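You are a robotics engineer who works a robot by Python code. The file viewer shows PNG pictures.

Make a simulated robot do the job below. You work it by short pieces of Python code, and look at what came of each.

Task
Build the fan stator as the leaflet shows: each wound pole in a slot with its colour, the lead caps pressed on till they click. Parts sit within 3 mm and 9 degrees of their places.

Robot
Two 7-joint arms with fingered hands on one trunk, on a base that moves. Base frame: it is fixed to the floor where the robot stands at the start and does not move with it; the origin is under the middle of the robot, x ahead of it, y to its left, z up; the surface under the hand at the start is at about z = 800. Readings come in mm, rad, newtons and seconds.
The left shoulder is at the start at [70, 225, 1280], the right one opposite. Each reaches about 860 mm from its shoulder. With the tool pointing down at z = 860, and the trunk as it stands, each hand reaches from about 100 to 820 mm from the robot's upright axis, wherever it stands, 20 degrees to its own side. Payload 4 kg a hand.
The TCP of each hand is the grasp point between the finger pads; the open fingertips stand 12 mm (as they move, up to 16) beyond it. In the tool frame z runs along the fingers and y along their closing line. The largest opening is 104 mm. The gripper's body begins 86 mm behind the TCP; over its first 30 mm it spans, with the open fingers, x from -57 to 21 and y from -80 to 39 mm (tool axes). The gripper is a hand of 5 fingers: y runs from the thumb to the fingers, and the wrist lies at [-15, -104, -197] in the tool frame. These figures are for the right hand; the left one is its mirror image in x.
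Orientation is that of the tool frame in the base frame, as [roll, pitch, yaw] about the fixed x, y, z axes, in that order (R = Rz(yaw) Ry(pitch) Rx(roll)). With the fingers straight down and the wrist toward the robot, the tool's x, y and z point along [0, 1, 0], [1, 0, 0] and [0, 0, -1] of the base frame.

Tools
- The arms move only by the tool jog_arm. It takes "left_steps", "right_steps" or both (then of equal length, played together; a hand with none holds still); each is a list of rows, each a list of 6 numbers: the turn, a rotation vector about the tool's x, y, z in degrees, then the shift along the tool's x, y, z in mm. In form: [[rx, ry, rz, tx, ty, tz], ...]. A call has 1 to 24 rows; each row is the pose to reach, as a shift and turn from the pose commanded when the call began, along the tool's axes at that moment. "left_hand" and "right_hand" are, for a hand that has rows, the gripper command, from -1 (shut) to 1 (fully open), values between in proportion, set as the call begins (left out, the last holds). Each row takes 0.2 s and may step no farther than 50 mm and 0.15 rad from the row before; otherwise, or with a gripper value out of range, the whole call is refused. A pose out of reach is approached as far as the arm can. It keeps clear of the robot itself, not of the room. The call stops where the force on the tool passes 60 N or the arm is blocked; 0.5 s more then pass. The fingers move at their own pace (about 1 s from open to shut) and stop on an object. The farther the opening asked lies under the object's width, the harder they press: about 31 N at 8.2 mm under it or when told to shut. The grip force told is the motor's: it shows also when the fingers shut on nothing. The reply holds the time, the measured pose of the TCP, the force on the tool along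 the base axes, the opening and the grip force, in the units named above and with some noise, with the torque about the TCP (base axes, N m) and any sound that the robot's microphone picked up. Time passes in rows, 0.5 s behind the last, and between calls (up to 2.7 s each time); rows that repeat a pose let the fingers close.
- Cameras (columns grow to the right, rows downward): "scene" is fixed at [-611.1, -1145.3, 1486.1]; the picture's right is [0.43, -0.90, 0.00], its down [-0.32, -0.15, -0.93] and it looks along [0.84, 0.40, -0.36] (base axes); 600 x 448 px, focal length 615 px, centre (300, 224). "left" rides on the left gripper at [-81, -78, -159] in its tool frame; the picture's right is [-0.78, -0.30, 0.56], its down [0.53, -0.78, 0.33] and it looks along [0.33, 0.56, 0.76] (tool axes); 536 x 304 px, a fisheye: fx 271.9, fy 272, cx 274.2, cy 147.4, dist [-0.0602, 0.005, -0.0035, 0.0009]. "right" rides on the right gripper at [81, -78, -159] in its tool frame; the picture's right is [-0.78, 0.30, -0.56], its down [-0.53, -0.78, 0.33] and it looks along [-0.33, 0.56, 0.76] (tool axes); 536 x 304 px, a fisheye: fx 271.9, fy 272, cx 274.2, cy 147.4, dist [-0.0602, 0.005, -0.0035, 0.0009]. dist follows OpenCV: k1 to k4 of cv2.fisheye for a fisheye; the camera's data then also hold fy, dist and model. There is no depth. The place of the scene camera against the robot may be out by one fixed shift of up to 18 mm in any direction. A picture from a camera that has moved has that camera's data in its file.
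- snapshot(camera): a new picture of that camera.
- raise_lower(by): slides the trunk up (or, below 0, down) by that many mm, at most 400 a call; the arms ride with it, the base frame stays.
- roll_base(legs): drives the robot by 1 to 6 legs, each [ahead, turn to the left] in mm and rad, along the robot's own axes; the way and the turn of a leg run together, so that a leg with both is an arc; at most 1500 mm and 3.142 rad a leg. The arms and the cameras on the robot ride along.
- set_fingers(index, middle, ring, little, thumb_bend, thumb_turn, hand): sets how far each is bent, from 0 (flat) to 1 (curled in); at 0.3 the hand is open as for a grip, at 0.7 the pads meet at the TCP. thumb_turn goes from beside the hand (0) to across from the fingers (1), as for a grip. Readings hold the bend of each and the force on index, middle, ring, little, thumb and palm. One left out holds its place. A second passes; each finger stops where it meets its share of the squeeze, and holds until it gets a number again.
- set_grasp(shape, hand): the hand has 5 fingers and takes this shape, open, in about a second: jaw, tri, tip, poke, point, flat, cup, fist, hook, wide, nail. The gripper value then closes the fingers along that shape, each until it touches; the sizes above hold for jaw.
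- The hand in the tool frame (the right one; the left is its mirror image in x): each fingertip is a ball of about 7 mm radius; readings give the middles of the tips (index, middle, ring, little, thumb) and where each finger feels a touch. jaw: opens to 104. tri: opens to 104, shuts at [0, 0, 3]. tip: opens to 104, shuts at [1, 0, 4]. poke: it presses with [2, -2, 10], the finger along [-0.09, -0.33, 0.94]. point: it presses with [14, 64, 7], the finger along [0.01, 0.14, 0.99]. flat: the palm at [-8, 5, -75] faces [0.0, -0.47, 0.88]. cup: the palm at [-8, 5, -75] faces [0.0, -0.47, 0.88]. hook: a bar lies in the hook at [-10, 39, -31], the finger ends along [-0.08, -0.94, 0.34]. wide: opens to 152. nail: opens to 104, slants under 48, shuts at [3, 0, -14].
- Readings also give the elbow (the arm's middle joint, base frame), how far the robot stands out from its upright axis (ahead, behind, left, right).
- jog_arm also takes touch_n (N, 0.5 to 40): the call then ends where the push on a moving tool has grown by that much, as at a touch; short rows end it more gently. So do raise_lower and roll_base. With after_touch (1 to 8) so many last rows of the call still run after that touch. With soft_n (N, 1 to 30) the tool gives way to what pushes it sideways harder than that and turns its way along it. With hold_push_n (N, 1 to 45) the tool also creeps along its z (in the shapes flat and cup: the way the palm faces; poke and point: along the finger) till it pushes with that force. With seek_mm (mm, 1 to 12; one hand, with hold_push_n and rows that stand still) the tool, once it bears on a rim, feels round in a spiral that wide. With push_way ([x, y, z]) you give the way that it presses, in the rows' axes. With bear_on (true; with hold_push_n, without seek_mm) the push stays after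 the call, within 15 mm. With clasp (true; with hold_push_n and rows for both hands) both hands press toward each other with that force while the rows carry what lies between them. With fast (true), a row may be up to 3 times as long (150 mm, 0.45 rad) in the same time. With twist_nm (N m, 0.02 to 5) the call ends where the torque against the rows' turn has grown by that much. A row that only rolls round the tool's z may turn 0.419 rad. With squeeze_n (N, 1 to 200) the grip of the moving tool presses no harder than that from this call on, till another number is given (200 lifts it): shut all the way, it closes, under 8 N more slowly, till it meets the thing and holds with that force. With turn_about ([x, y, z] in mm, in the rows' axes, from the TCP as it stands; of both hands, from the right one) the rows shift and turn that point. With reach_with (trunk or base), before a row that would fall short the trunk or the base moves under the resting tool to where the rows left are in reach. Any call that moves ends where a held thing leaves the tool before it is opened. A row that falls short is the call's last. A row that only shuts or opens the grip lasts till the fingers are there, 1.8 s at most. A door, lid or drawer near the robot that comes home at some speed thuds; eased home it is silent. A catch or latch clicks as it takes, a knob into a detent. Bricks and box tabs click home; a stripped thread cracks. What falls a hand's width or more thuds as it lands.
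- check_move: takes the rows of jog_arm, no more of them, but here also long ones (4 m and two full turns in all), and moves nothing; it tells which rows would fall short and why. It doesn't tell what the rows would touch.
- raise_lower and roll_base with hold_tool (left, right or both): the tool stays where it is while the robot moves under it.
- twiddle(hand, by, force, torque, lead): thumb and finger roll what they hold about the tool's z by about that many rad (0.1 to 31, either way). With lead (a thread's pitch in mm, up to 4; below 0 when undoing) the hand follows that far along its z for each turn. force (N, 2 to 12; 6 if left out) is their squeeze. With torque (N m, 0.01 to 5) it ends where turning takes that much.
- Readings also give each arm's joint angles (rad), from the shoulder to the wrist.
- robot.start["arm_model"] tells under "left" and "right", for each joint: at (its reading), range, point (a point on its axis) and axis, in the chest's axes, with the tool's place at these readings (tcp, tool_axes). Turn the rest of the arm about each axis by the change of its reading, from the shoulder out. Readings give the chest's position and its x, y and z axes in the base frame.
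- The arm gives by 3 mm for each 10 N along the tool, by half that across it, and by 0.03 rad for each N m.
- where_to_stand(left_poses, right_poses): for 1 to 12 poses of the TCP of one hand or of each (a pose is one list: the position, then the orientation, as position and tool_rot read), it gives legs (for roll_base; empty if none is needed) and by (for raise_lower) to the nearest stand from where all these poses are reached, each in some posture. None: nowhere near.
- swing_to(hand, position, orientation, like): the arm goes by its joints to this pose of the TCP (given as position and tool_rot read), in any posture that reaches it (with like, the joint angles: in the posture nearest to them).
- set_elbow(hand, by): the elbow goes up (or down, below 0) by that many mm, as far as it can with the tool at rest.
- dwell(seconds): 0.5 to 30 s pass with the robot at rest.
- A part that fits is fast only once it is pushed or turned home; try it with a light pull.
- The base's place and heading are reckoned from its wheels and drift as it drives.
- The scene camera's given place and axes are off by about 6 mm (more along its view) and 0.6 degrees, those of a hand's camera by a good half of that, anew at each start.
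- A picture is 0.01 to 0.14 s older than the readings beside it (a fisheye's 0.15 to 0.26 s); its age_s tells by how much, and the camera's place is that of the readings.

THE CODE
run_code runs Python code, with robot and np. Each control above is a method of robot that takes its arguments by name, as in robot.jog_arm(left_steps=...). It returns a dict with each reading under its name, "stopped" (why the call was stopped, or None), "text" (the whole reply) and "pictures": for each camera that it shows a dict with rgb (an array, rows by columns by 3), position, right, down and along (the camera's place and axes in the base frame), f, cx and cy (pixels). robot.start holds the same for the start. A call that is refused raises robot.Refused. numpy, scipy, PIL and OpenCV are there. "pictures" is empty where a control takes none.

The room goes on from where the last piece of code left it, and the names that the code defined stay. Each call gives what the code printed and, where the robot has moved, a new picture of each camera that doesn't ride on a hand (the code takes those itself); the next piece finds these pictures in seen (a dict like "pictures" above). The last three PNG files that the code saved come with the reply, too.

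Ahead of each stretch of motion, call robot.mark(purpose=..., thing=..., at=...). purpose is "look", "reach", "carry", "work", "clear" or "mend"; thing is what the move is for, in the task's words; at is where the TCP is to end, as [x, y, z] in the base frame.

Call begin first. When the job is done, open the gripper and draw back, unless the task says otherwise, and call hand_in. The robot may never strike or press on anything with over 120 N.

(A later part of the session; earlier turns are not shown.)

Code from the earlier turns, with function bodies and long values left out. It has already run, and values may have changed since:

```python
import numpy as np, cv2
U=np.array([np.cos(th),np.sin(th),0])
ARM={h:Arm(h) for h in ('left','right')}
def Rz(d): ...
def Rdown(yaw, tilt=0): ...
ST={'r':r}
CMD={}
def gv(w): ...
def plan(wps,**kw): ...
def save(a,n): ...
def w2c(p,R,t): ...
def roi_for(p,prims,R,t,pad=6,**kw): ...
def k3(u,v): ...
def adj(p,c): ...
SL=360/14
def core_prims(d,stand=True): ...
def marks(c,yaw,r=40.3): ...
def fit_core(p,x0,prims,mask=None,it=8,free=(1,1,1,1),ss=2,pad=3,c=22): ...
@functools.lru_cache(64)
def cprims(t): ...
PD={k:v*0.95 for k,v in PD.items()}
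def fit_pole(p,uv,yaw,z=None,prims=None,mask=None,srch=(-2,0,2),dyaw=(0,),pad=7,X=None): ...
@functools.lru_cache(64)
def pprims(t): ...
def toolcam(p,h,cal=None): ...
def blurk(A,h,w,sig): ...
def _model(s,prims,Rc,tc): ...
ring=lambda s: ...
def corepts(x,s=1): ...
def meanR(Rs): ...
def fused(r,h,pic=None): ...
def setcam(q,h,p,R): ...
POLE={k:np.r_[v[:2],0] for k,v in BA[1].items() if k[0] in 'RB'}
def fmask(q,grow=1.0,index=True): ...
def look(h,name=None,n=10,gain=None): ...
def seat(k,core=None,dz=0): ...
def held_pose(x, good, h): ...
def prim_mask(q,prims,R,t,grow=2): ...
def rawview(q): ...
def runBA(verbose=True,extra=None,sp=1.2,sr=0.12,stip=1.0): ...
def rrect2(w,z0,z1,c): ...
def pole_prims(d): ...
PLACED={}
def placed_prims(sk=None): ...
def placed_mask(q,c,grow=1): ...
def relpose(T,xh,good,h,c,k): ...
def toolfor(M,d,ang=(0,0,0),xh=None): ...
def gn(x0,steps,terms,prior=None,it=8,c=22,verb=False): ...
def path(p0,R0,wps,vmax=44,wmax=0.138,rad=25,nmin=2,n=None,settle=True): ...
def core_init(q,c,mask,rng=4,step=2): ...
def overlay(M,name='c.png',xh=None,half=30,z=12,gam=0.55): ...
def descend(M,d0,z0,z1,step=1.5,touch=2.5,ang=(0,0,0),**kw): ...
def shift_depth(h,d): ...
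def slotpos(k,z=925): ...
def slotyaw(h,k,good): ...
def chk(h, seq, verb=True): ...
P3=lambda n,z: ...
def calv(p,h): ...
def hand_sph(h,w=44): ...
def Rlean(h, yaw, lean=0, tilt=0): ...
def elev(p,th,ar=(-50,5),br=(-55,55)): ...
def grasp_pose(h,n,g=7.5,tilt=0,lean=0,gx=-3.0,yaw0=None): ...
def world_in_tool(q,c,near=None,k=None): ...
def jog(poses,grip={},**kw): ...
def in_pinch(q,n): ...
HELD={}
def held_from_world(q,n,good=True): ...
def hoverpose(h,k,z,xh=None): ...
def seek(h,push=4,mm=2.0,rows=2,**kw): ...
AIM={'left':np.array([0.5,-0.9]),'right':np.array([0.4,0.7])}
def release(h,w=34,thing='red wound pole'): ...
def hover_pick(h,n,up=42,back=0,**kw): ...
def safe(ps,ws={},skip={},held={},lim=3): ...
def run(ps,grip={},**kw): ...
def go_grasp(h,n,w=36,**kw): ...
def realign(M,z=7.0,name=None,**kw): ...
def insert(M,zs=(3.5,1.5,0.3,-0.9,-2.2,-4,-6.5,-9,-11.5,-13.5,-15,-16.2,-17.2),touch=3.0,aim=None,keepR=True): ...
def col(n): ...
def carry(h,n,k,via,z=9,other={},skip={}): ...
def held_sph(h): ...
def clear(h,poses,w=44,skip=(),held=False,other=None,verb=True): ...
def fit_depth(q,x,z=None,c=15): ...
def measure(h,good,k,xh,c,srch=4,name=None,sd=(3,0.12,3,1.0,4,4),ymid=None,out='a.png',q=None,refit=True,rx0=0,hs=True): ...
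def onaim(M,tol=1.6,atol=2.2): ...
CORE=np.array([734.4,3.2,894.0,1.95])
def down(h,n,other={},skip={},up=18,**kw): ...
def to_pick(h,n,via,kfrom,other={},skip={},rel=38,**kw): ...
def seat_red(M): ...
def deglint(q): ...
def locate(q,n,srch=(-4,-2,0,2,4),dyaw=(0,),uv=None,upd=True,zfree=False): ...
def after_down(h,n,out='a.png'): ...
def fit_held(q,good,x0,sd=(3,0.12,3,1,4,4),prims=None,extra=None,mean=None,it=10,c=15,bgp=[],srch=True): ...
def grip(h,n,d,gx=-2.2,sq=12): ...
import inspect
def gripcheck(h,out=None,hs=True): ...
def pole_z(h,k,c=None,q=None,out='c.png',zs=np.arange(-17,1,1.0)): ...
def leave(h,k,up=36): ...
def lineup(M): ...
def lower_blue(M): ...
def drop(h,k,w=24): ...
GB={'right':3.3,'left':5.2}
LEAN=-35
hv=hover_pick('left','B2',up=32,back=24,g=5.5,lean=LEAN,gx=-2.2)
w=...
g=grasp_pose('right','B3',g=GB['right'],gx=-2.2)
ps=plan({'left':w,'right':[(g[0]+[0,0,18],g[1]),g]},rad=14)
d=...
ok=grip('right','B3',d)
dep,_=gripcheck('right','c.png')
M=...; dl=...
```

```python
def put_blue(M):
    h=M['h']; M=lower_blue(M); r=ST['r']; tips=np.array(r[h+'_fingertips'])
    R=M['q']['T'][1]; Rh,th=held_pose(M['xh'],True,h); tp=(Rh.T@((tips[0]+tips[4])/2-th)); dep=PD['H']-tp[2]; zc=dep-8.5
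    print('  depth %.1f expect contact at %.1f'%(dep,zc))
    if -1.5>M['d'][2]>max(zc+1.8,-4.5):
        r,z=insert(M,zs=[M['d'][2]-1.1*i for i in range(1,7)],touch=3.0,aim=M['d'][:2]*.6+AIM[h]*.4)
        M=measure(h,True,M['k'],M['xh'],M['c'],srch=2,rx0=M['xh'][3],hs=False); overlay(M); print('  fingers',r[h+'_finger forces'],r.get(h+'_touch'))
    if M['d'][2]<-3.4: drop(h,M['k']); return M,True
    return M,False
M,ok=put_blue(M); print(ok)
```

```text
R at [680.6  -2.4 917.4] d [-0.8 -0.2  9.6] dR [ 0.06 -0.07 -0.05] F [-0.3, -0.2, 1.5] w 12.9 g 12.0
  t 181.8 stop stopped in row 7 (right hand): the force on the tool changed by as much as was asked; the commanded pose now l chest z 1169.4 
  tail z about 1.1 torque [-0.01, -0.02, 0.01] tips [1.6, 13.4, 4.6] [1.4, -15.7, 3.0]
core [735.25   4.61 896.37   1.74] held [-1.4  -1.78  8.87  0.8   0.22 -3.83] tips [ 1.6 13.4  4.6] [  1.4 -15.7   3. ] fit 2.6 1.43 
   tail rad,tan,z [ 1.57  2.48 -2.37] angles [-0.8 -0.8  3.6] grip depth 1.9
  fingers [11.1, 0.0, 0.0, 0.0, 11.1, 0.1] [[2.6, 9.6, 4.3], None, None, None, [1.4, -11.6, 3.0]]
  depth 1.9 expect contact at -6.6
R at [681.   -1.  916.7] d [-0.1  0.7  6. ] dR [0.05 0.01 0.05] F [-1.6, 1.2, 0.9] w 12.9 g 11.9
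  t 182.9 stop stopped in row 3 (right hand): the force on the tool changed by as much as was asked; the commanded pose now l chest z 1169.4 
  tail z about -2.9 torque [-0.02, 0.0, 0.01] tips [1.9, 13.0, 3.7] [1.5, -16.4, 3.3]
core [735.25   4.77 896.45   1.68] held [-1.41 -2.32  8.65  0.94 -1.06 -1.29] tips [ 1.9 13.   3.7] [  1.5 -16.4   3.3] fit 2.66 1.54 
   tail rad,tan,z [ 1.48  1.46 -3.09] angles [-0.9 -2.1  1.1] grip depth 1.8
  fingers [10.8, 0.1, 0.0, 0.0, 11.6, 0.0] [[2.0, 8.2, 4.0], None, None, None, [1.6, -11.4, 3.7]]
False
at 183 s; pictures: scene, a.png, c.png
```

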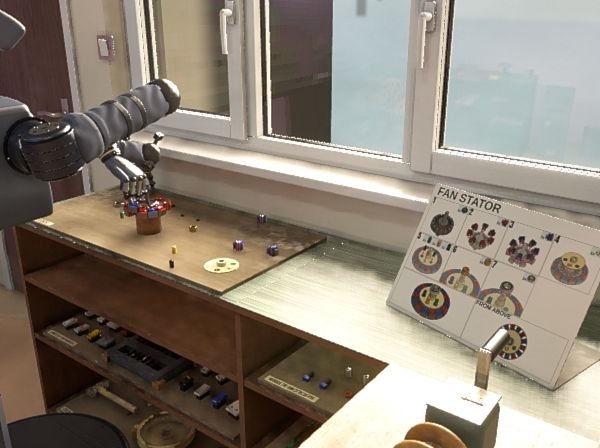

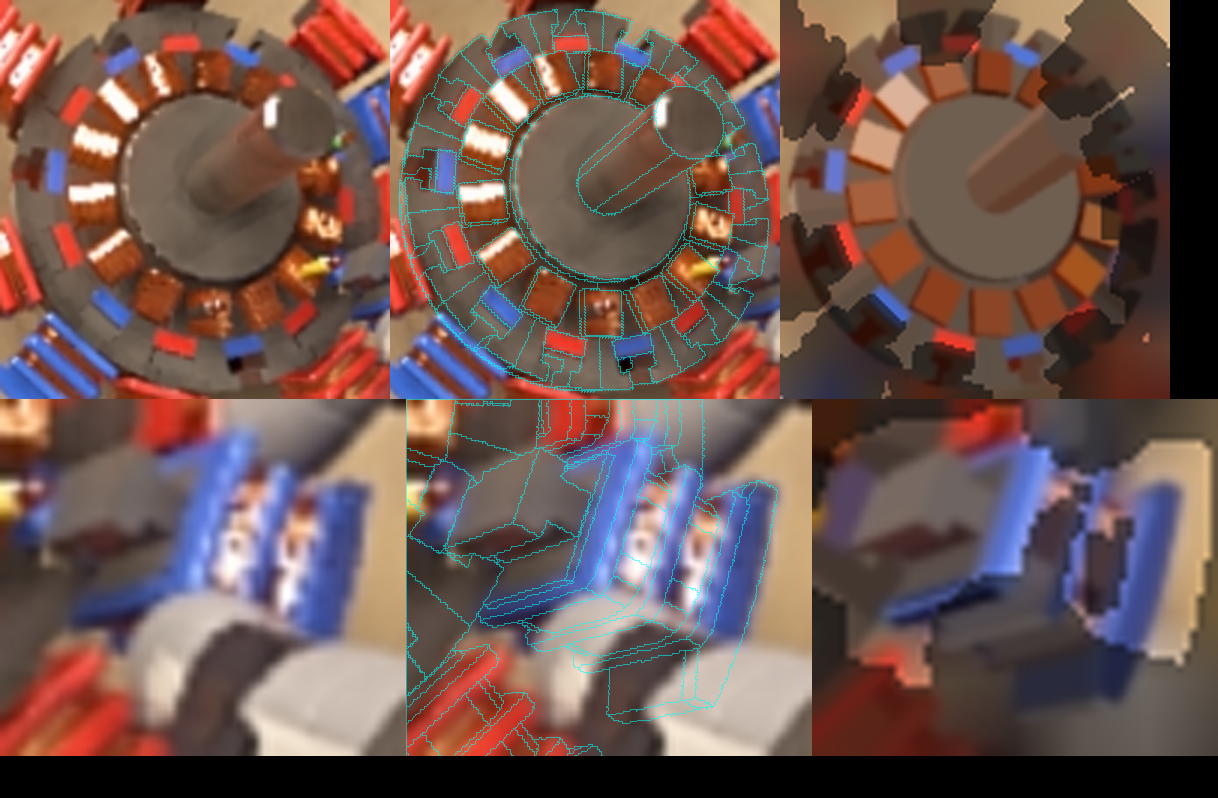

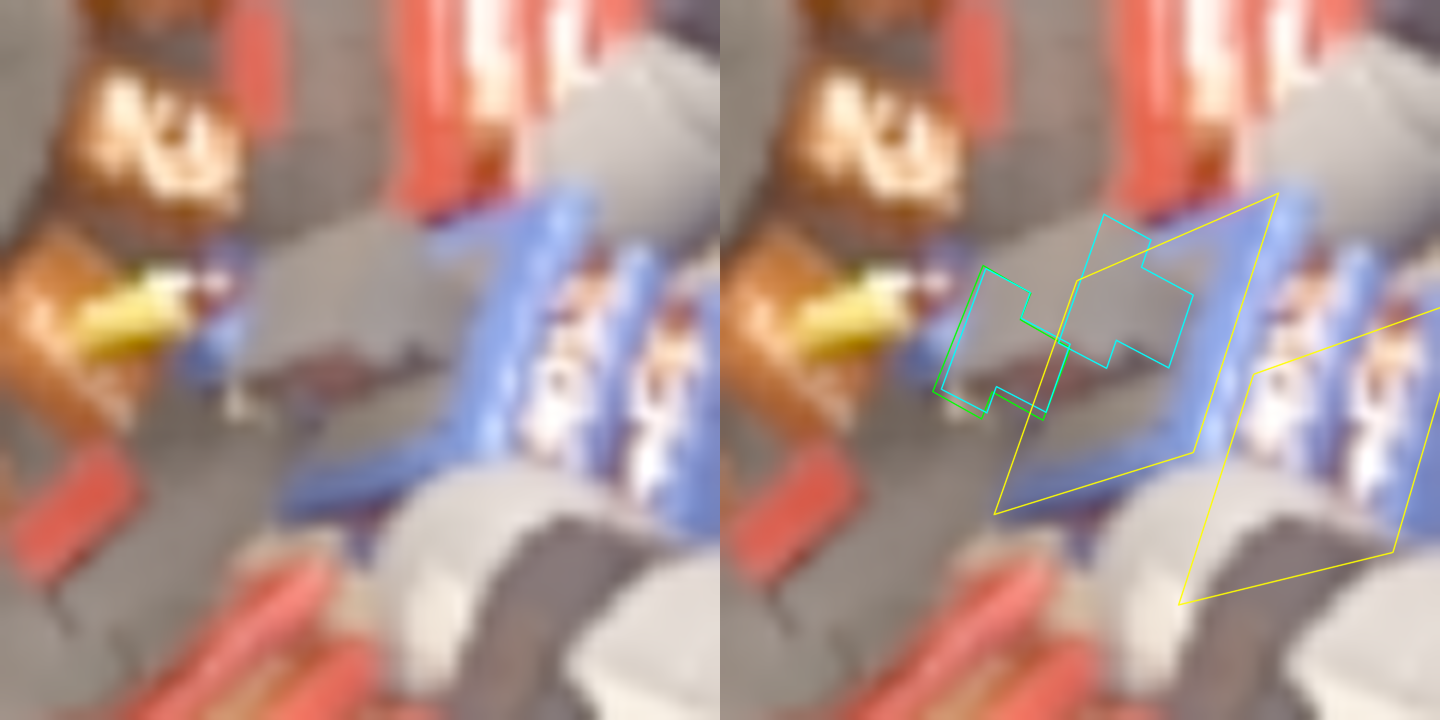

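```python
robot.mark(purpose='work',thing='blue wound pole',at=(CMD['right'][0]-[0,0,5]).round(1).tolist())
r=seek('right',4,1.5); M=measure('right',True,7,M['xh'],M['c'],srch=2,rx0=M['xh'][3],hs=False); overlay(M); print(r['right_finger forces'],r.get('right_touch'))
```

```text
R at [679.7  -1.4 911.5] d [-1.3 -0.3 -5.3] dR [-0.68 -0.35 -0.2 ] F [-0.36, 0.09, 1.63] w 12.5 g 12.2
  t 199.5 stop None chest z 1169.5 {'the right tool went since the first touch': [-1.4, 0.5, -4.8]}
  went [-1.3 -0.3 -5.3] torque [-0.07, -0.01, -0.06] tips [2.4, 12.2, 5.0] [1.5, -16.4, 3.3]
core [735.36   4.31 895.81   1.66] held [-0.9  -2.71  8.61  1.54 -0.81 -1.84] tips [ 2.4 12.2  5. ] [  1.5 -16.4   3.3] fit 2.49 1.4 
   tail rad,tan,z [ 2.1   0.88 -7.45] angles [-0.8 -1.5  1.5] grip depth 2.5
[15.1, 0.0, 0.1, 0.0, 11.3, 0.1] [[1.8, 10.7, 6.5], None, None, None, [2.2, -10.9, 3.0]]
at 200 s; pictures: scene, a.png, c.png
```

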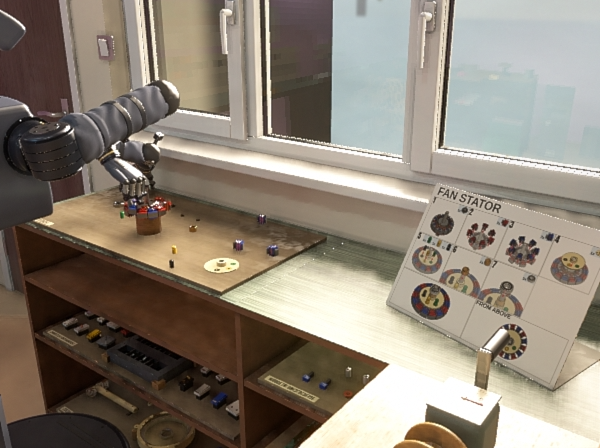

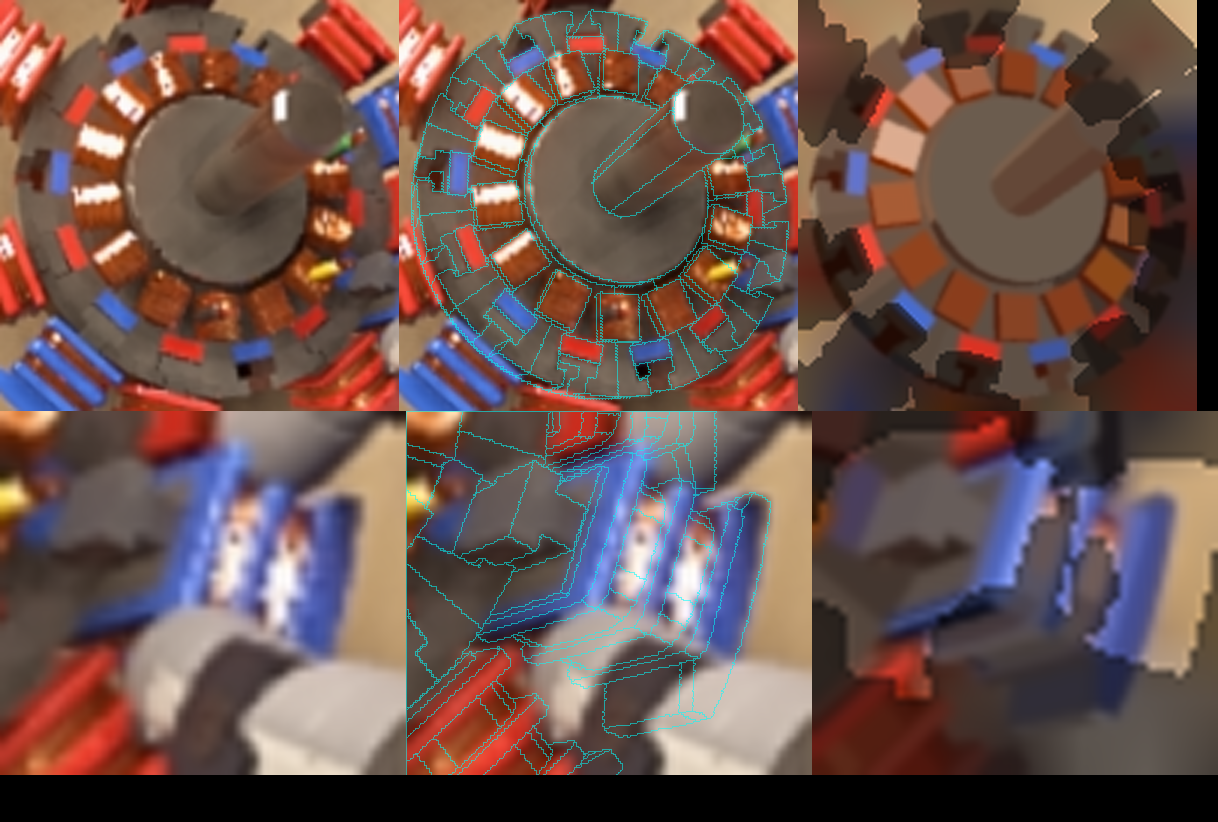

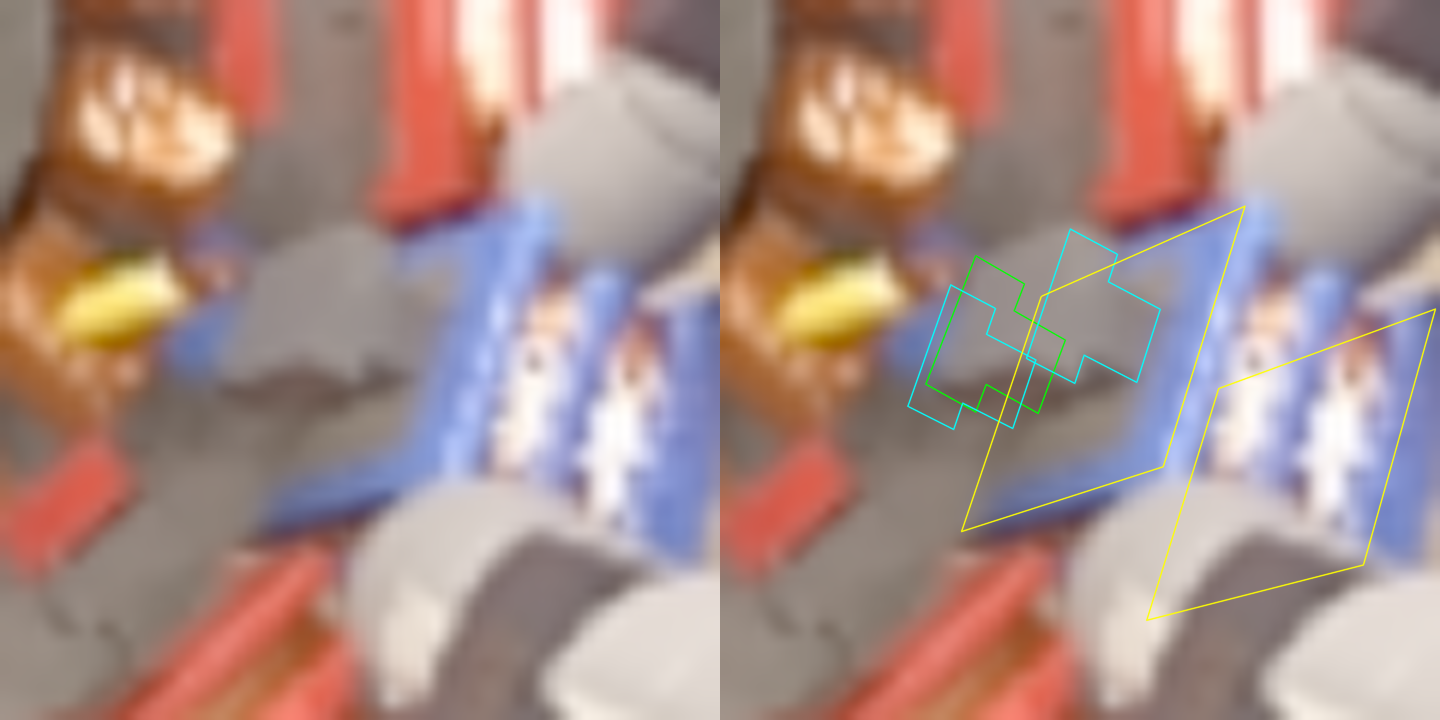

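```python
q=drop('right',7); print(ST['r']['right_joint angles'],ST['r']['left_joint angles'])
print(robot.start['arm_model']['right'] if False else [j['range'] for j in robot.start['arm_model']['right']['joints']] if isinstance(robot.start['arm_model']['right'],dict) and 'joints' in robot.start['arm_model']['right'] else robot.start['arm_model']['right'])
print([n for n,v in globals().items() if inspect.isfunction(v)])
```

```text
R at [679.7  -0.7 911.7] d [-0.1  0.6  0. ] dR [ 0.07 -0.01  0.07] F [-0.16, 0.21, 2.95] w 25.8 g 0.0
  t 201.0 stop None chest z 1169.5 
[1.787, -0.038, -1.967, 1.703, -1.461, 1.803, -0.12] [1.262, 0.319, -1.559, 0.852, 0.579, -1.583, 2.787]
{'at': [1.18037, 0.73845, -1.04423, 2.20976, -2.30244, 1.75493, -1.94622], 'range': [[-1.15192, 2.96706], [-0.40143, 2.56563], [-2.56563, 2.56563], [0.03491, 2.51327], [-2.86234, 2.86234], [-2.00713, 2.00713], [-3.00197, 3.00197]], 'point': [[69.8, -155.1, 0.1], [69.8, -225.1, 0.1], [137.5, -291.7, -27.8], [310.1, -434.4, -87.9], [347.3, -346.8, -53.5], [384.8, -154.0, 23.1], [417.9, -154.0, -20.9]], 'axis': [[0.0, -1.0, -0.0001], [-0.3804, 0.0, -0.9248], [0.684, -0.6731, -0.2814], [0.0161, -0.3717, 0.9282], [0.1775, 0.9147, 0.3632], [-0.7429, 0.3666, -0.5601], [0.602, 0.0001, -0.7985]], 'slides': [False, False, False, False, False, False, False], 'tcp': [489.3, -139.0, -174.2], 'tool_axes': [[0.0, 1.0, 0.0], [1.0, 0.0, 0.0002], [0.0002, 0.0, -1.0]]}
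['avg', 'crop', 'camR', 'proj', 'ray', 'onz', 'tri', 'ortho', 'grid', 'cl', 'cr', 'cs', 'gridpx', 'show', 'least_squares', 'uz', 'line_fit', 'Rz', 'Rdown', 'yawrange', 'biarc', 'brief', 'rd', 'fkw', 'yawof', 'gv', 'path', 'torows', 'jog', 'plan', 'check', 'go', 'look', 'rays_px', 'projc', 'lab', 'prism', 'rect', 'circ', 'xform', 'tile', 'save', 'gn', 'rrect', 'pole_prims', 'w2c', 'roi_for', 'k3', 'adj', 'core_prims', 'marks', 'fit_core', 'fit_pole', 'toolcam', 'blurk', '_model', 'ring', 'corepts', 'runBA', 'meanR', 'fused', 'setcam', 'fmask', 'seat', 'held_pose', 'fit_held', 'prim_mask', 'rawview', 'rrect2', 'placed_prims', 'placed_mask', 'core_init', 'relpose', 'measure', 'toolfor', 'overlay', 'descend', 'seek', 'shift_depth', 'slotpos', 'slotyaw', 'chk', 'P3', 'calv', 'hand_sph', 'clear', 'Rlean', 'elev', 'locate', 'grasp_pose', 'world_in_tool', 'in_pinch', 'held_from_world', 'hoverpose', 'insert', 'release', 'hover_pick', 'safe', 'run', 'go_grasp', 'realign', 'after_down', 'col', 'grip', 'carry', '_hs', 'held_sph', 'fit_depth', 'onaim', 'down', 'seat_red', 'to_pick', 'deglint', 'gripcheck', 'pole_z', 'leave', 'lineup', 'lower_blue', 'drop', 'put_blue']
at 201 s; pictures: scene, b.png
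```

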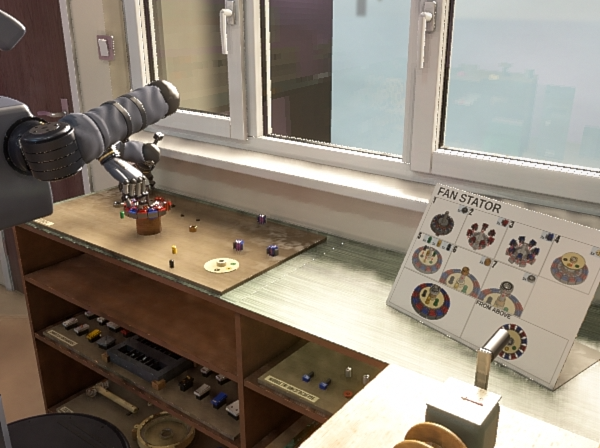

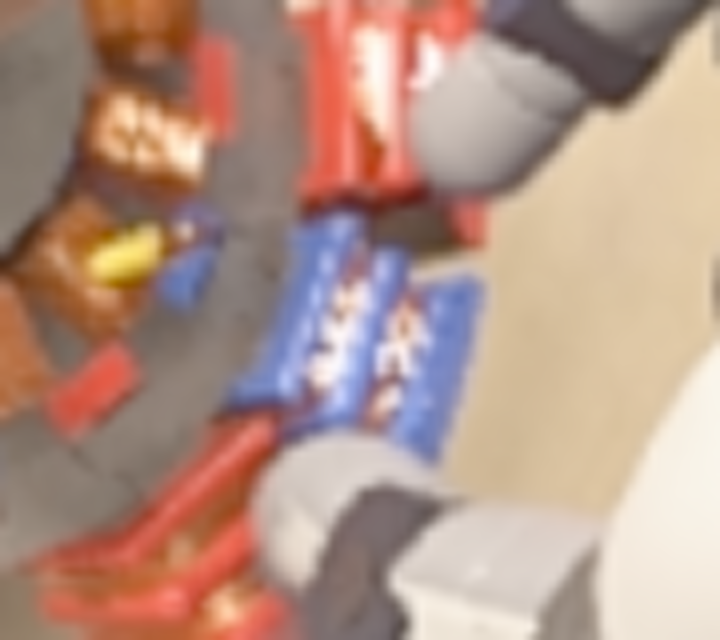

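```python
PLACED[7]=0.
r=ST['r']; print({k:v for k,v in r.items() if 'chest' in k or 'base' in k or 'elbow' in k})
```

```text
{'left_elbow': [692.7, 322.8, 1071.4], 'right_elbow': [613.8, -176.8, 1233.6], 'chest position': [266.8, 89.0, 1169.5], 'chest axes': [[0.9827, -0.1853, 0.0002], [0.1853, 0.9827, -0.0003], [-0.0001, 0.0003, 1.0]]}
at 201 s; pictures: none, as the robot has not moved
```

```python
cpos=np.array(r['chest position']); cA=np.array(r['chest axes']).T
def ikw(h,p,R,q0,it=200):
    q,e,Ps=ARM[h].ik(cA.T@(np.array(p)-cpos),cA.T@R,np.array(q0,float),it); return q,e,Ps
def fkq(h,q):
    p,R=ARM[h].fk(np.array(q))[:2]; return cpos+cA@p,cA@R
q0=np.array(r['right_joint angles']); print(fkq('right',q0)[0])
for p,y in (((660,-120,1020),-70),((700,-300,1000),-20),((724,-314,880),29)):
    qa,e,_=ikw('right',p,Rdown(y),q0); print(p,y,qa.round(2),round(e,2))
    qf=qa.copy(); qf[4]+=np.pi; qf[5]*=-1; qf[6]+=np.pi
    qb,e,_=ikw('right',p,Rdown(y),qf); print('   flip',qb.round(2),round(e,2))
```

```text
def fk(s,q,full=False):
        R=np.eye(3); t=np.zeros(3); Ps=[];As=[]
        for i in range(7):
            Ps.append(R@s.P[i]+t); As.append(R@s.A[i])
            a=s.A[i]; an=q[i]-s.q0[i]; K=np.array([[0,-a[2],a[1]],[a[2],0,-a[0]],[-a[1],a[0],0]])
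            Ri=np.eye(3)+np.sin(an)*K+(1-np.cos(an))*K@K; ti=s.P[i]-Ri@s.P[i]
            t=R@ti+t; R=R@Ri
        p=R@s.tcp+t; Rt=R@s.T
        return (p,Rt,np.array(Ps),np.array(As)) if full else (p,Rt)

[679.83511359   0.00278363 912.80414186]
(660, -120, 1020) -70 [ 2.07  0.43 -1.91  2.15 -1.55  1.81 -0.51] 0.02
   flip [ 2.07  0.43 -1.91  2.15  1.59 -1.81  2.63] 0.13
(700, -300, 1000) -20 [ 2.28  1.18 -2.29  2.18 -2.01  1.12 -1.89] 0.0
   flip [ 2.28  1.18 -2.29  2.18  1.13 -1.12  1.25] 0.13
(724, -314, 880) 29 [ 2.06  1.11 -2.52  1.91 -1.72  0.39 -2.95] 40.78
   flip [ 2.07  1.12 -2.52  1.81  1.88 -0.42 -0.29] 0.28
at 201 s; pictures: none, as the robot has not moved
```

```python
def follow(h,q,poses):
    for p,R in poses: q,e,_=ikw(h,p,R,q)
    return q,e
def simswing(h,qa,qb,n=24,skip=()):
    ps=[fkq(h,qa+(qb-qa)*s) for s in np.linspace(0,1,n)]; P=np.array([p for p,_ in ps]); a,b=P[0],P[-1]; u=(b-a)/np.linalg.norm(b-a)
    dev=np.linalg.norm((P-a)-np.outer(np.clip((P-a)@u,0,np.linalg.norm(b-a)),u),axis=1).max(); tl=max(np.degrees(np.arccos(-R[2,2])) for _,R in ps)
    old=CMD[h]; CMD[h]=ps[0]; c=clear(h,ps[1:],38,skip=skip,verb=False); CMD[h]=old
    print('  dev %.0f minz %.0f maxz %.0f maxtilt %.0f'%(dev,P[:,2].min(),P[:,2].max(),tl),{k:v[0] for k,v in sorted(c.items(),key=lambda t:t[1][0])[:4]}); return ps
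for S,yS in (((680,-150,980),-55),((700,-230,980),-25),((700,-260,960),-5),((710,-280,950),5)):
    ps=path(*CMD['right'],leave('right',7)+[(np.array([670,-70,975.]),Rdown(-75)),(np.array(S,float),Rdown(yS))]); qa,e=follow('right',q0,ps); print(S,yS,qa.round(2),round(e,1))
    for E,yE in (((724,-314,930),29),((724,-314,900),29),((860,-264,930),30)):
        qb,e,_=ikw('right',E,Rdown(yE),[qa[0],qa[1],qa[2],qa[3],1.6,-0.6,0.0]); print(' ->',E,qb.round(2),round(e,1)); simswing('right',qa,qb)
```

```text
(680, -150, 980) -55 [ 2.02  0.56 -2.02  2.21 -1.83  1.65 -0.76] 0.0
 -> (724, -314, 930) [ 2.03  1.22 -2.27  1.84  1.79 -0.64 -0.22] 0.0
code110:6: RuntimeWarning: invalid value encountered in arccos
  dev=np.linalg.norm((P-a)-np.outer(np.clip((P-a)@u,0,np.linalg.norm(b-a)),u),axis=1).max(); tl=max(np.degrees(np.arccos(-R[2,2])) for _,R in ps)
  dev 186 minz 930 maxz 1102 maxtilt nan {'B6': 80.2, 'k8': 88.6, 'k9': 92.8, 'k7': 93.5}
 -> (724, -314, 900) [ 1.97  1.2  -2.3   1.83  1.77 -0.56 -0.23] 0.0
  dev 170 minz 900 maxz 1079 maxtilt nan {'B6': 50.5, 'disc': 72.8, 'table': 75.6, 'k8': 90.4}
 -> (860, -264, 930) [ 1.8   0.79 -2.08  1.38  2.   -0.64 -0.31] 0.0
  dev 249 minz 930 maxz 1099 maxtilt nan {'sill': 23.8, 'wall': 66.4, 'k8': 66.6, 'k7': 69.8}
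(700, -230, 980) -25 [ 2.1   0.98 -2.16  2.26 -2.1   1.26 -1.51] 0.0
 -> (724, -314, 930) [ 2.03  1.22 -2.27  1.84  1.79 -0.64 -0.22] 0.0
  dev 185 minz 930 maxz 1108 maxtilt nan {'B6': 80.2, 'k9': 88.5, 'k10': 92.1, 'k8': 96.7}
 -> (724, -314, 900) [ 1.96  1.2  -2.29  1.83  1.77 -0.56 -0.23] 0.0
  dev 173 minz 900 maxz 1085 maxtilt nan {'B6': 50.5, 'disc': 72.8, 'table': 75.6, 'k9': 83.6}
 -> (860, -264, 930) [ 1.82  0.78 -2.11  1.38  2.02 -0.63 -0.32] 0.0
  dev 219 minz 930 maxz 1101 maxtilt nan {'sill': 22.7, 'wall': 64.2, 'shaft': 75.2, 'k10': 75.5}
(700, -260, 960) -5 [ 2.13  1.16 -2.26  2.21 -2.09  0.95 -2.01] 0.0
 -> (724, -314, 930) [ 2.06  1.21 -2.31  1.84  1.8  -0.63 -0.22] 0.0
  dev 190 minz 930 maxz 1104 maxtilt nan {'B6': 80.2, 'disc': 98.7, 'B7': 101.1, 'table': 105.6}
 -> (724, -314, 900) [ 1.99  1.19 -2.32  1.83  1.78 -0.55 -0.23] 0.1
  dev 172 minz 900 maxz 1080 maxtilt nan {'B6': 50.5, 'disc': 72.8, 'table': 75.6, 'B7': 79.3}
 -> (860, -264, 930) [ 1.83  0.77 -2.14  1.38  2.05 -0.61 -0.33] 0.0
  dev 189 minz 930 maxz 1096 maxtilt nan {'sill': 20.5, 'wall': 62.6, 'B4': 87.3, 'table': 105.6}
(710, -280, 950) 5 [ 2.14  1.2  -2.32  2.11 -1.96  0.78 -2.35] 0.0
 -> (724, -314, 930) [ 2.08  1.21 -2.33  1.84  1.81 -0.62 -0.23] 0.0
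  dev 194 minz 930 maxz 1102 maxtilt nan {'B6': 80.2, 'B7': 98.6, 'disc': 98.7, 'table': 105.6}
 -> (724, -314, 900) [ 2.    1.19 -2.34  1.83  1.79 -0.54 -0.23] 0.0
  dev 174 minz 900 maxz 1079 maxtilt nan {'B6': 50.5, 'disc': 72.8, 'table': 75.6, 'B7': 76.3}
 -> (860, -264, 930) [ 1.84  0.77 -2.14  1.38  2.06 -0.61 -0.34] 0.0
  dev 175 minz 930 maxz 1097 maxtilt nan {'sill': 17.9, 'wall': 57.5, 'B4': 87.0, 'B6': 104.1}
at 201 s; pictures: none, as the robot has not moved
```

```python
def depth(h,xh=None):
    tips=np.array(ST['r'][h+'_fingertips']); Rh,th=held_pose(HELD[h] if xh is None else xh,True,h); tp=(Rh.T@((tips[0]+tips[4])/2-th)); return PD['H']-tp[2],tp[0]
ok=grip('left','B2',dl); print(ok); gripcheck('left','b.png'); print(depth('left'))
p0,R0=CMD['left']; hv=hoverpose('left',5,10); out=Rz(CORE[3]+5*SL)@[1,0,0]
S=(np.array([700,-230,980.]),Rdown(-25))
wl=[(p0-14*U+[0,0,18],R0),(p0-75*U+[0,0,50],R0),(np.array([800,170,945.]),Rlean('left',60,LEAN)),(hv[0]+8*out+[0,0,18],hv[1]),hv]
wr=leave('right',7)+[(np.array([665,-70,975.]),Rdown(-75)),S]
ps=plan({'left':wl,'right':wr},rad=14); print(safe(ps,held={'left':True},skip={'left':(4,6),'right':(6,7,8)}))
```

```text
L at [1034.2  260.9  837.1] d [-0.  -1.5  0.7] dR [ 0.04 -0.05  0.04] F [-0.9, 0.0, 1.0] w 7.6 g 8.4
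  t 201.9 stop None chest z 1169.5 
  tips [-0.5, 14.2, 6.2] [-0.5, -17.8, 4.4] held [ 1.4 -1.5  4.8  0.4 35.   1.3]
False
left held [ 1.95 -1.87  3.98  0.14 34.45  2.04] tips [-0.5 14.2  6.2] [ -0.5 -17.8   4.4] depth 8.3 fit 0.32
(np.float64(6.648214061968595), np.float64(-2.7633283052300497))
14 rows; every row is in reach
left clearance {'core': (4.4, 13, 27), 'lead': (12.9, 13, 25)}
right clearance {}
True
at 202 s; pictures: scene, b.png
```

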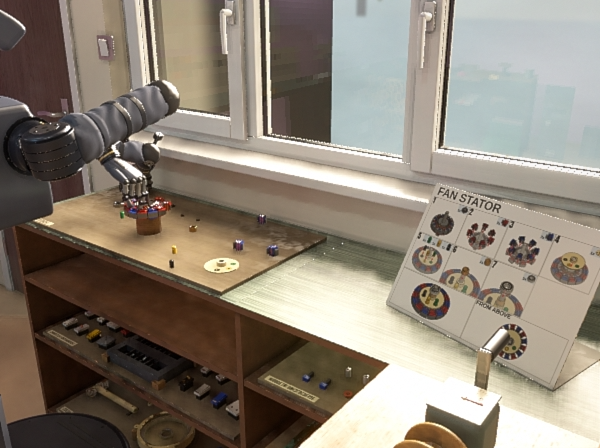

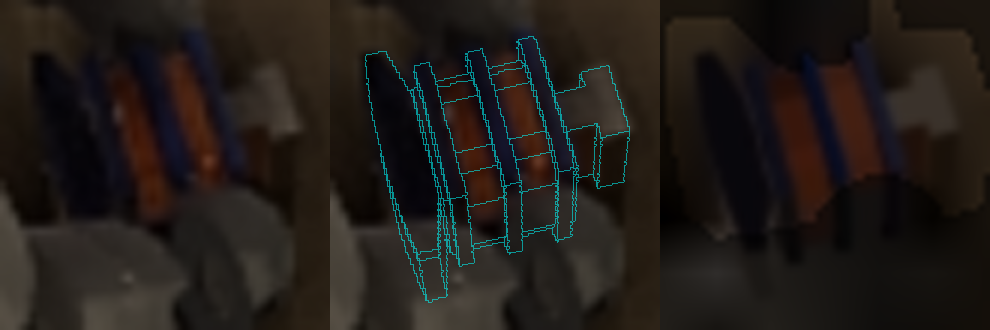

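```python
r=jog({'left':[CMD['left']]},grip={'left':-1},squeeze_n=12); print(r['left_finger forces'],r.get('left_touch'),r['left_bend']); gripcheck('left','b.png'); print(depth('left'))
```

```text
L at [1034.4  260.8  836.7] d [ 0.2 -1.4  0.3] dR [-0.09  0.04  0.02] F [-0.01, 0.09, 0.15] w 10.9 g 11.9
  t 202.6 stop None chest z 1169.4 
[11.6, 0.0, 0.0, 0.0, 11.8, 0.0] [[-1.6, 8.6, 5.2], None, None, None, [-1.0, -11.0, 3.2]] [0.64, 0.97, 0.99, 1.0, 0.64, 1.0]
left held [ 2.94 -1.25  6.46  0.06 33.6   3.83] tips [-3.3 13.1  4.9] [  0.5 -15.6   3.9] depth 4.9 fit 0.26
(np.float64(2.8255756406281947), np.float64(-2.464469284752448))
at 203 s; pictures: scene, b.png
```

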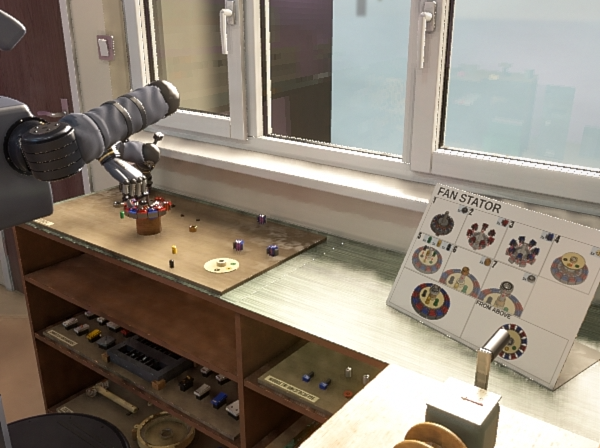

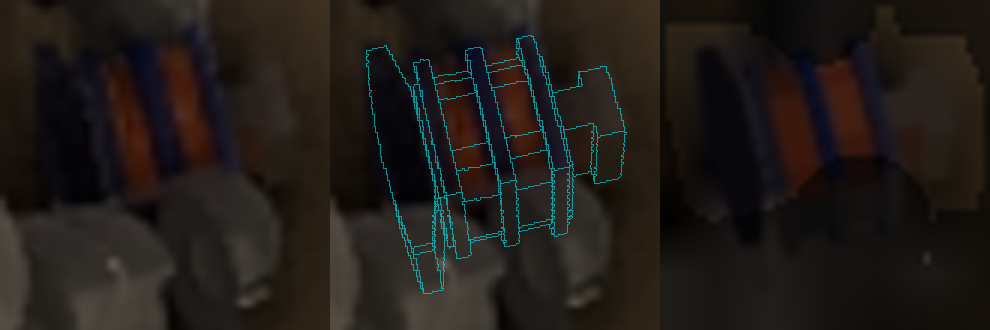

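```python
p0,R0=CMD['left']; hv=hoverpose('left',5,10)
wl=[(p0-14*U+[0,0,18],R0),(p0-75*U+[0,0,50],R0),(np.array([800,170,945.]),Rlean('left',60,LEAN)),(hv[0]+8*out+[0,0,18],hv[1]),hv]
ps=plan({'left':wl,'right':wr},rad=14)
if safe(ps,held={'left':True},skip={'left':(4,6),'right':(6,7,8)}):
    robot.mark(purpose='carry',thing='blue wound pole',at=hv[0].round(1).tolist())
    r=run(ps,grip={'right':gv(36)})
    if r['left_width']>7:
        M=measure('left',True,5,HELD['left'],CORE,name='LhB2',srch=4,sd=(3,.12,3,2,4,4),rx0=HELD['left'][3]); overlay(M); print(depth('left',M['xh']))
```

```text
14 rows; every row is in reach
left clearance {'core': (4.4, 13, 27), 'lead': (12.9, 13, 25)}
right clearance {}
L at [698.2  45.5 924.2] d [-0.7 -1.3 -1.1] dR [-0.13 -0.19 -0.01] F [0.6, 0.2, -0.9] w 11.5 g 11.9
R at [ 700.6 -230.   978.6] d [ 0.6 -0.  -1.4] dR [-0.09  0.09  0.21] F [0.8, -0.2, 0.3] w 38.3 g 0.0
  t 207.4 stop None chest z 1169.6 
core [733.96   2.76 895.06   1.74] held [ 2.24 -1.85  5.19  0.72 36.27 -0.55] tips [-0.5 12.5  4.1] [ -1.3 -16.1   3.7] fit 2.86 1.71 
   tail rad,tan,z [ 0.59 -0.03  9.36] angles [ 1.9 -2.5  4.1] grip depth 5.7
(np.float64(4.041712843836624), np.float64(-1.7727177620339891))
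at 207 s; pictures: scene, a.png, c.png
```

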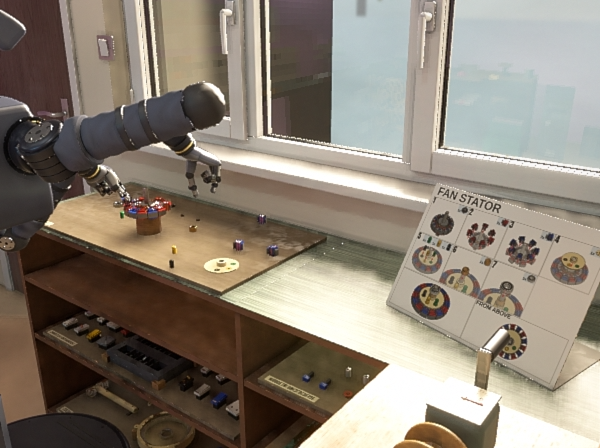

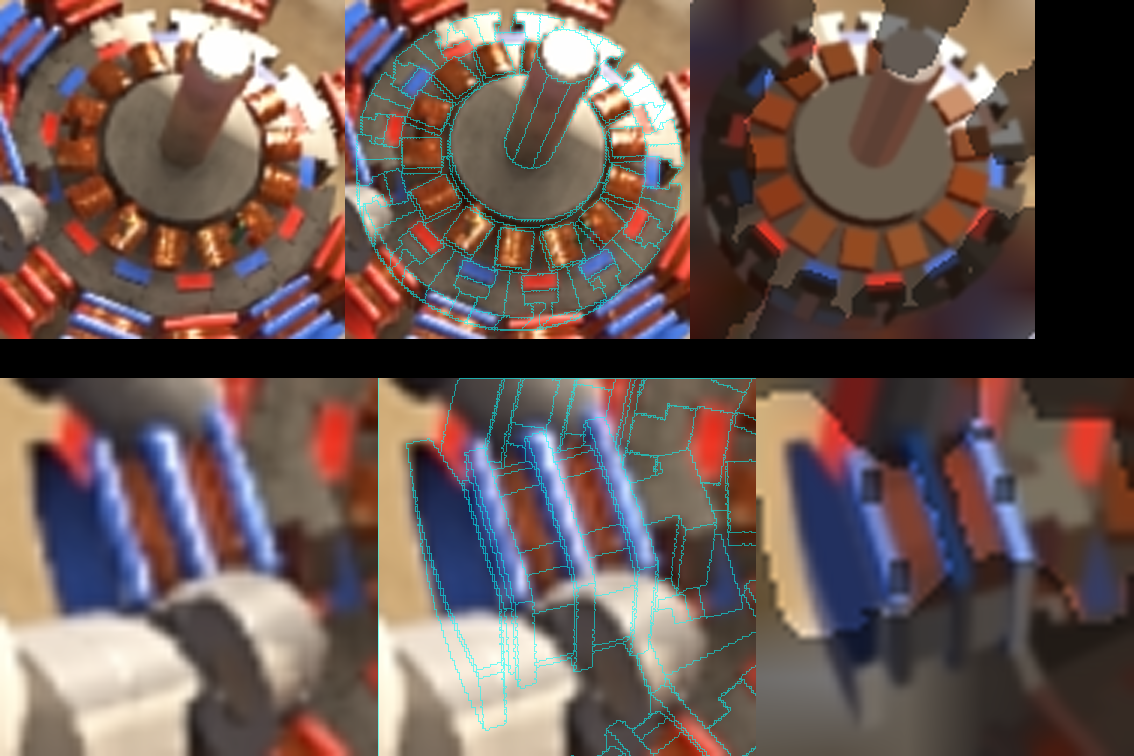

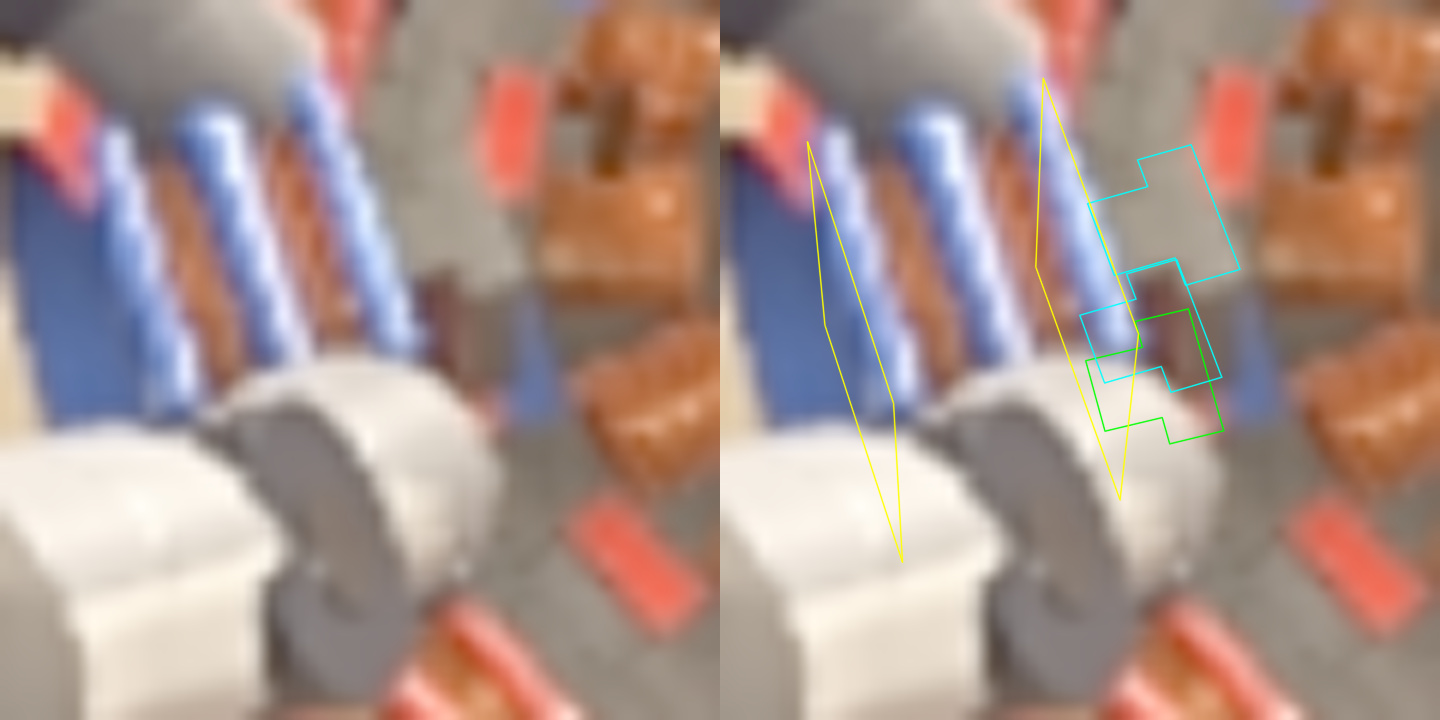

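```python
AIM0=dict(AIM); AIM['left']=np.array([-0.15,-0.65])
M['xh']=M['xh'].copy(); M['xh'][4]=35.6
M=realign(M,6.0,hs=False,sd=(3,.12,3,1,1.2,4)); overlay(M); print(depth('left',M['xh']))
```

```text
L at [700.3  46.6 922.4] d [ 0.8 -0.5  1.5] dR [0.18 0.22 0.02] F [-0.6, 0.1, -0.4] w 10.2 g 11.8
  t 208.5 stop None chest z 1169.6 
core [734.19   2.41 894.96   1.94] held [ 2.71 -1.56  5.88  0.6  36.89 -0.09] tips [-0.5 12.5  4.1] [  0.3 -15.5   3.4] fit 4.11 1.73 
   tail rad,tan,z [ 0.53 -1.23  5.21] angles [-0.2 -1.5 -0.6] grip depth 4.8
(np.float64(3.5467604222510047), np.float64(-0.9702929982704738))
at 209 s; pictures: scene, a.png, c.png
```

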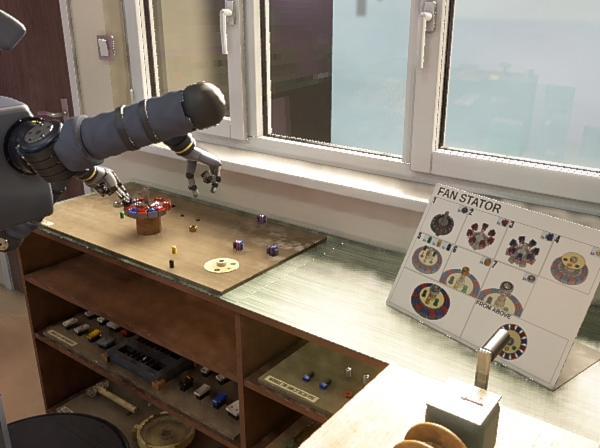

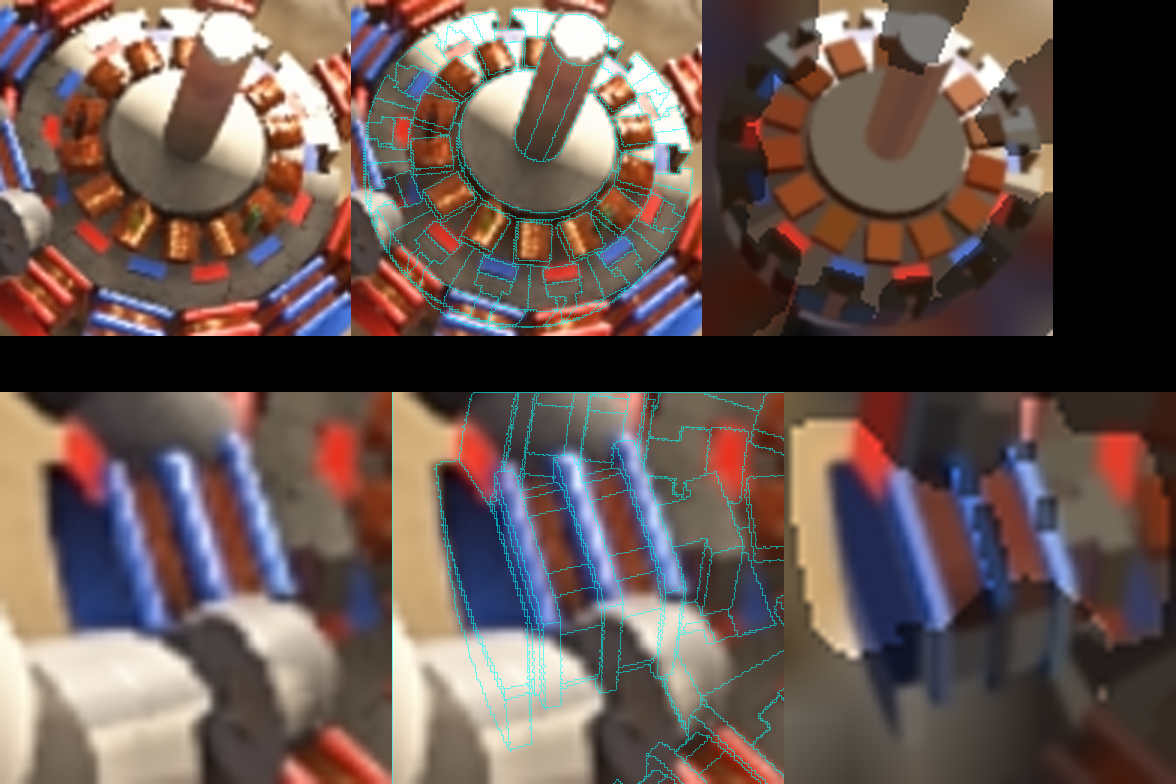

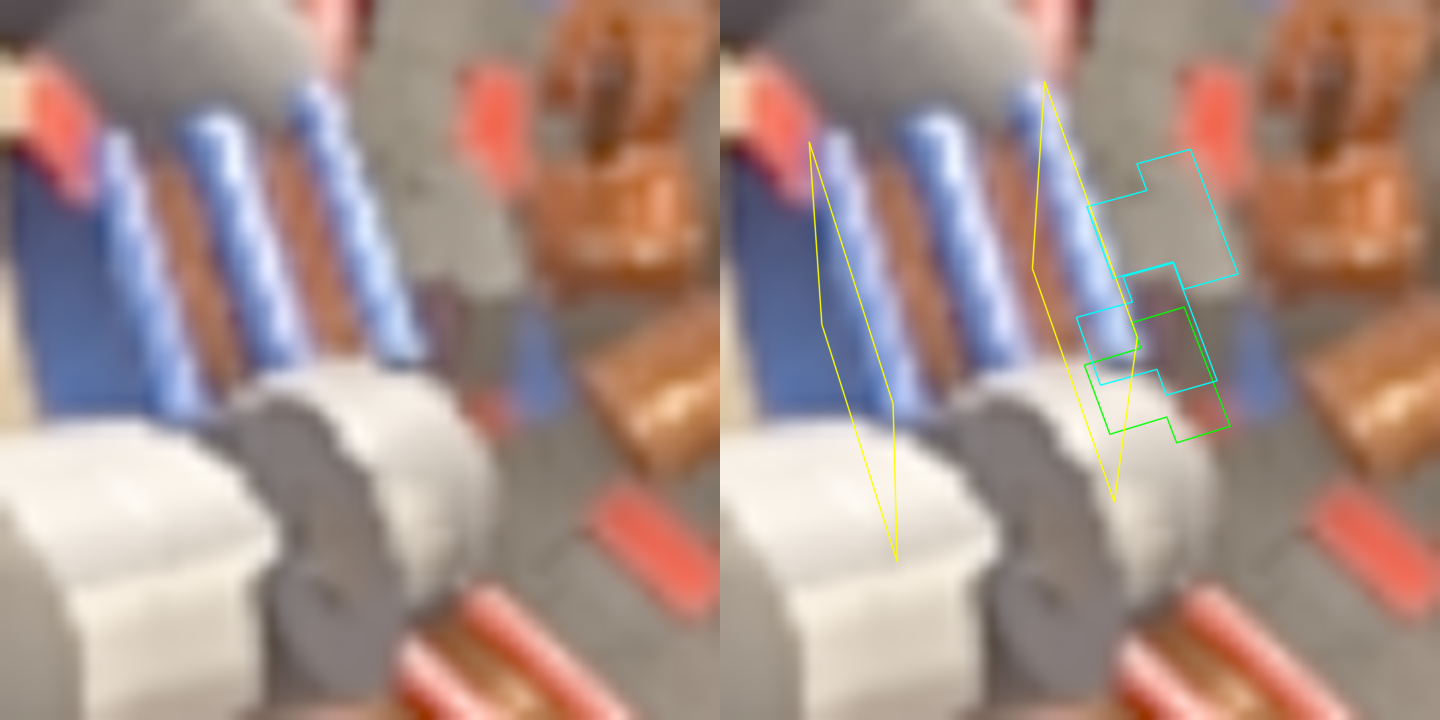

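```python
def wiggle(h,rad=1.1,n=8,push=4,ph=0):
    p,R=CMD[h]; a=ph+np.arange(n)*2*np.pi/(n-1); rr=rad*np.r_[0.7,np.ones(n-1)]
    ps=[(p+[r_*np.cos(t),r_*np.sin(t),0],R) for r_,t in zip(rr,a)]+[(p,R)]
    r=jog({h:ps},hold_push_n=push,push_way=(R.T@[0,0,-1]).tolist()); print('  went',(CMD[h][0]-p).round(1),r[h+'_finger forces'],r.get(h+'_touch')); return r
M=lower_blue(M); print(depth('left',M['xh']))
```

```text
L at [700.   45.3 912.7] d [ 0.3 -0.8  5.2] dR [ 0.03  0.14 -0.09] F [-0.8, 0.6, 0.5] w 10.2 g 11.3
  t 210.9 stop stopped in row 9 (left hand): the force on the tool changed by as much as was asked; the commanded pose now li chest z 1169.6 
  tail z about -3.3 torque [-0.02, -0.01, -0.01] tips [-0.5, 12.5, 4.1] [-1.4, -16.4, 2.5]
core [734.83   1.61 894.77   1.91] held [ 2.55 -1.97  5.66  0.41 37.07 -0.05] tips [-0.5 12.5  4.1] [ -1.4 -16.4   2.5] fit 4.85 1.68 
   tail rad,tan,z [ 0.44 -0.05 -3.13] angles [-0.4 -1.8 -0.6] grip depth 4.6
  fingers [12.5, 0.0, 0.0, 0.0, 12.4, 0.0] [[-0.8, 7.7, 3.9], None, None, None, [-1.3, -11.2, 3.4]]
(np.float64(2.9510156353620722), np.float64(-1.3677314917023449))
at 211 s; pictures: scene, a.png, c.png
```

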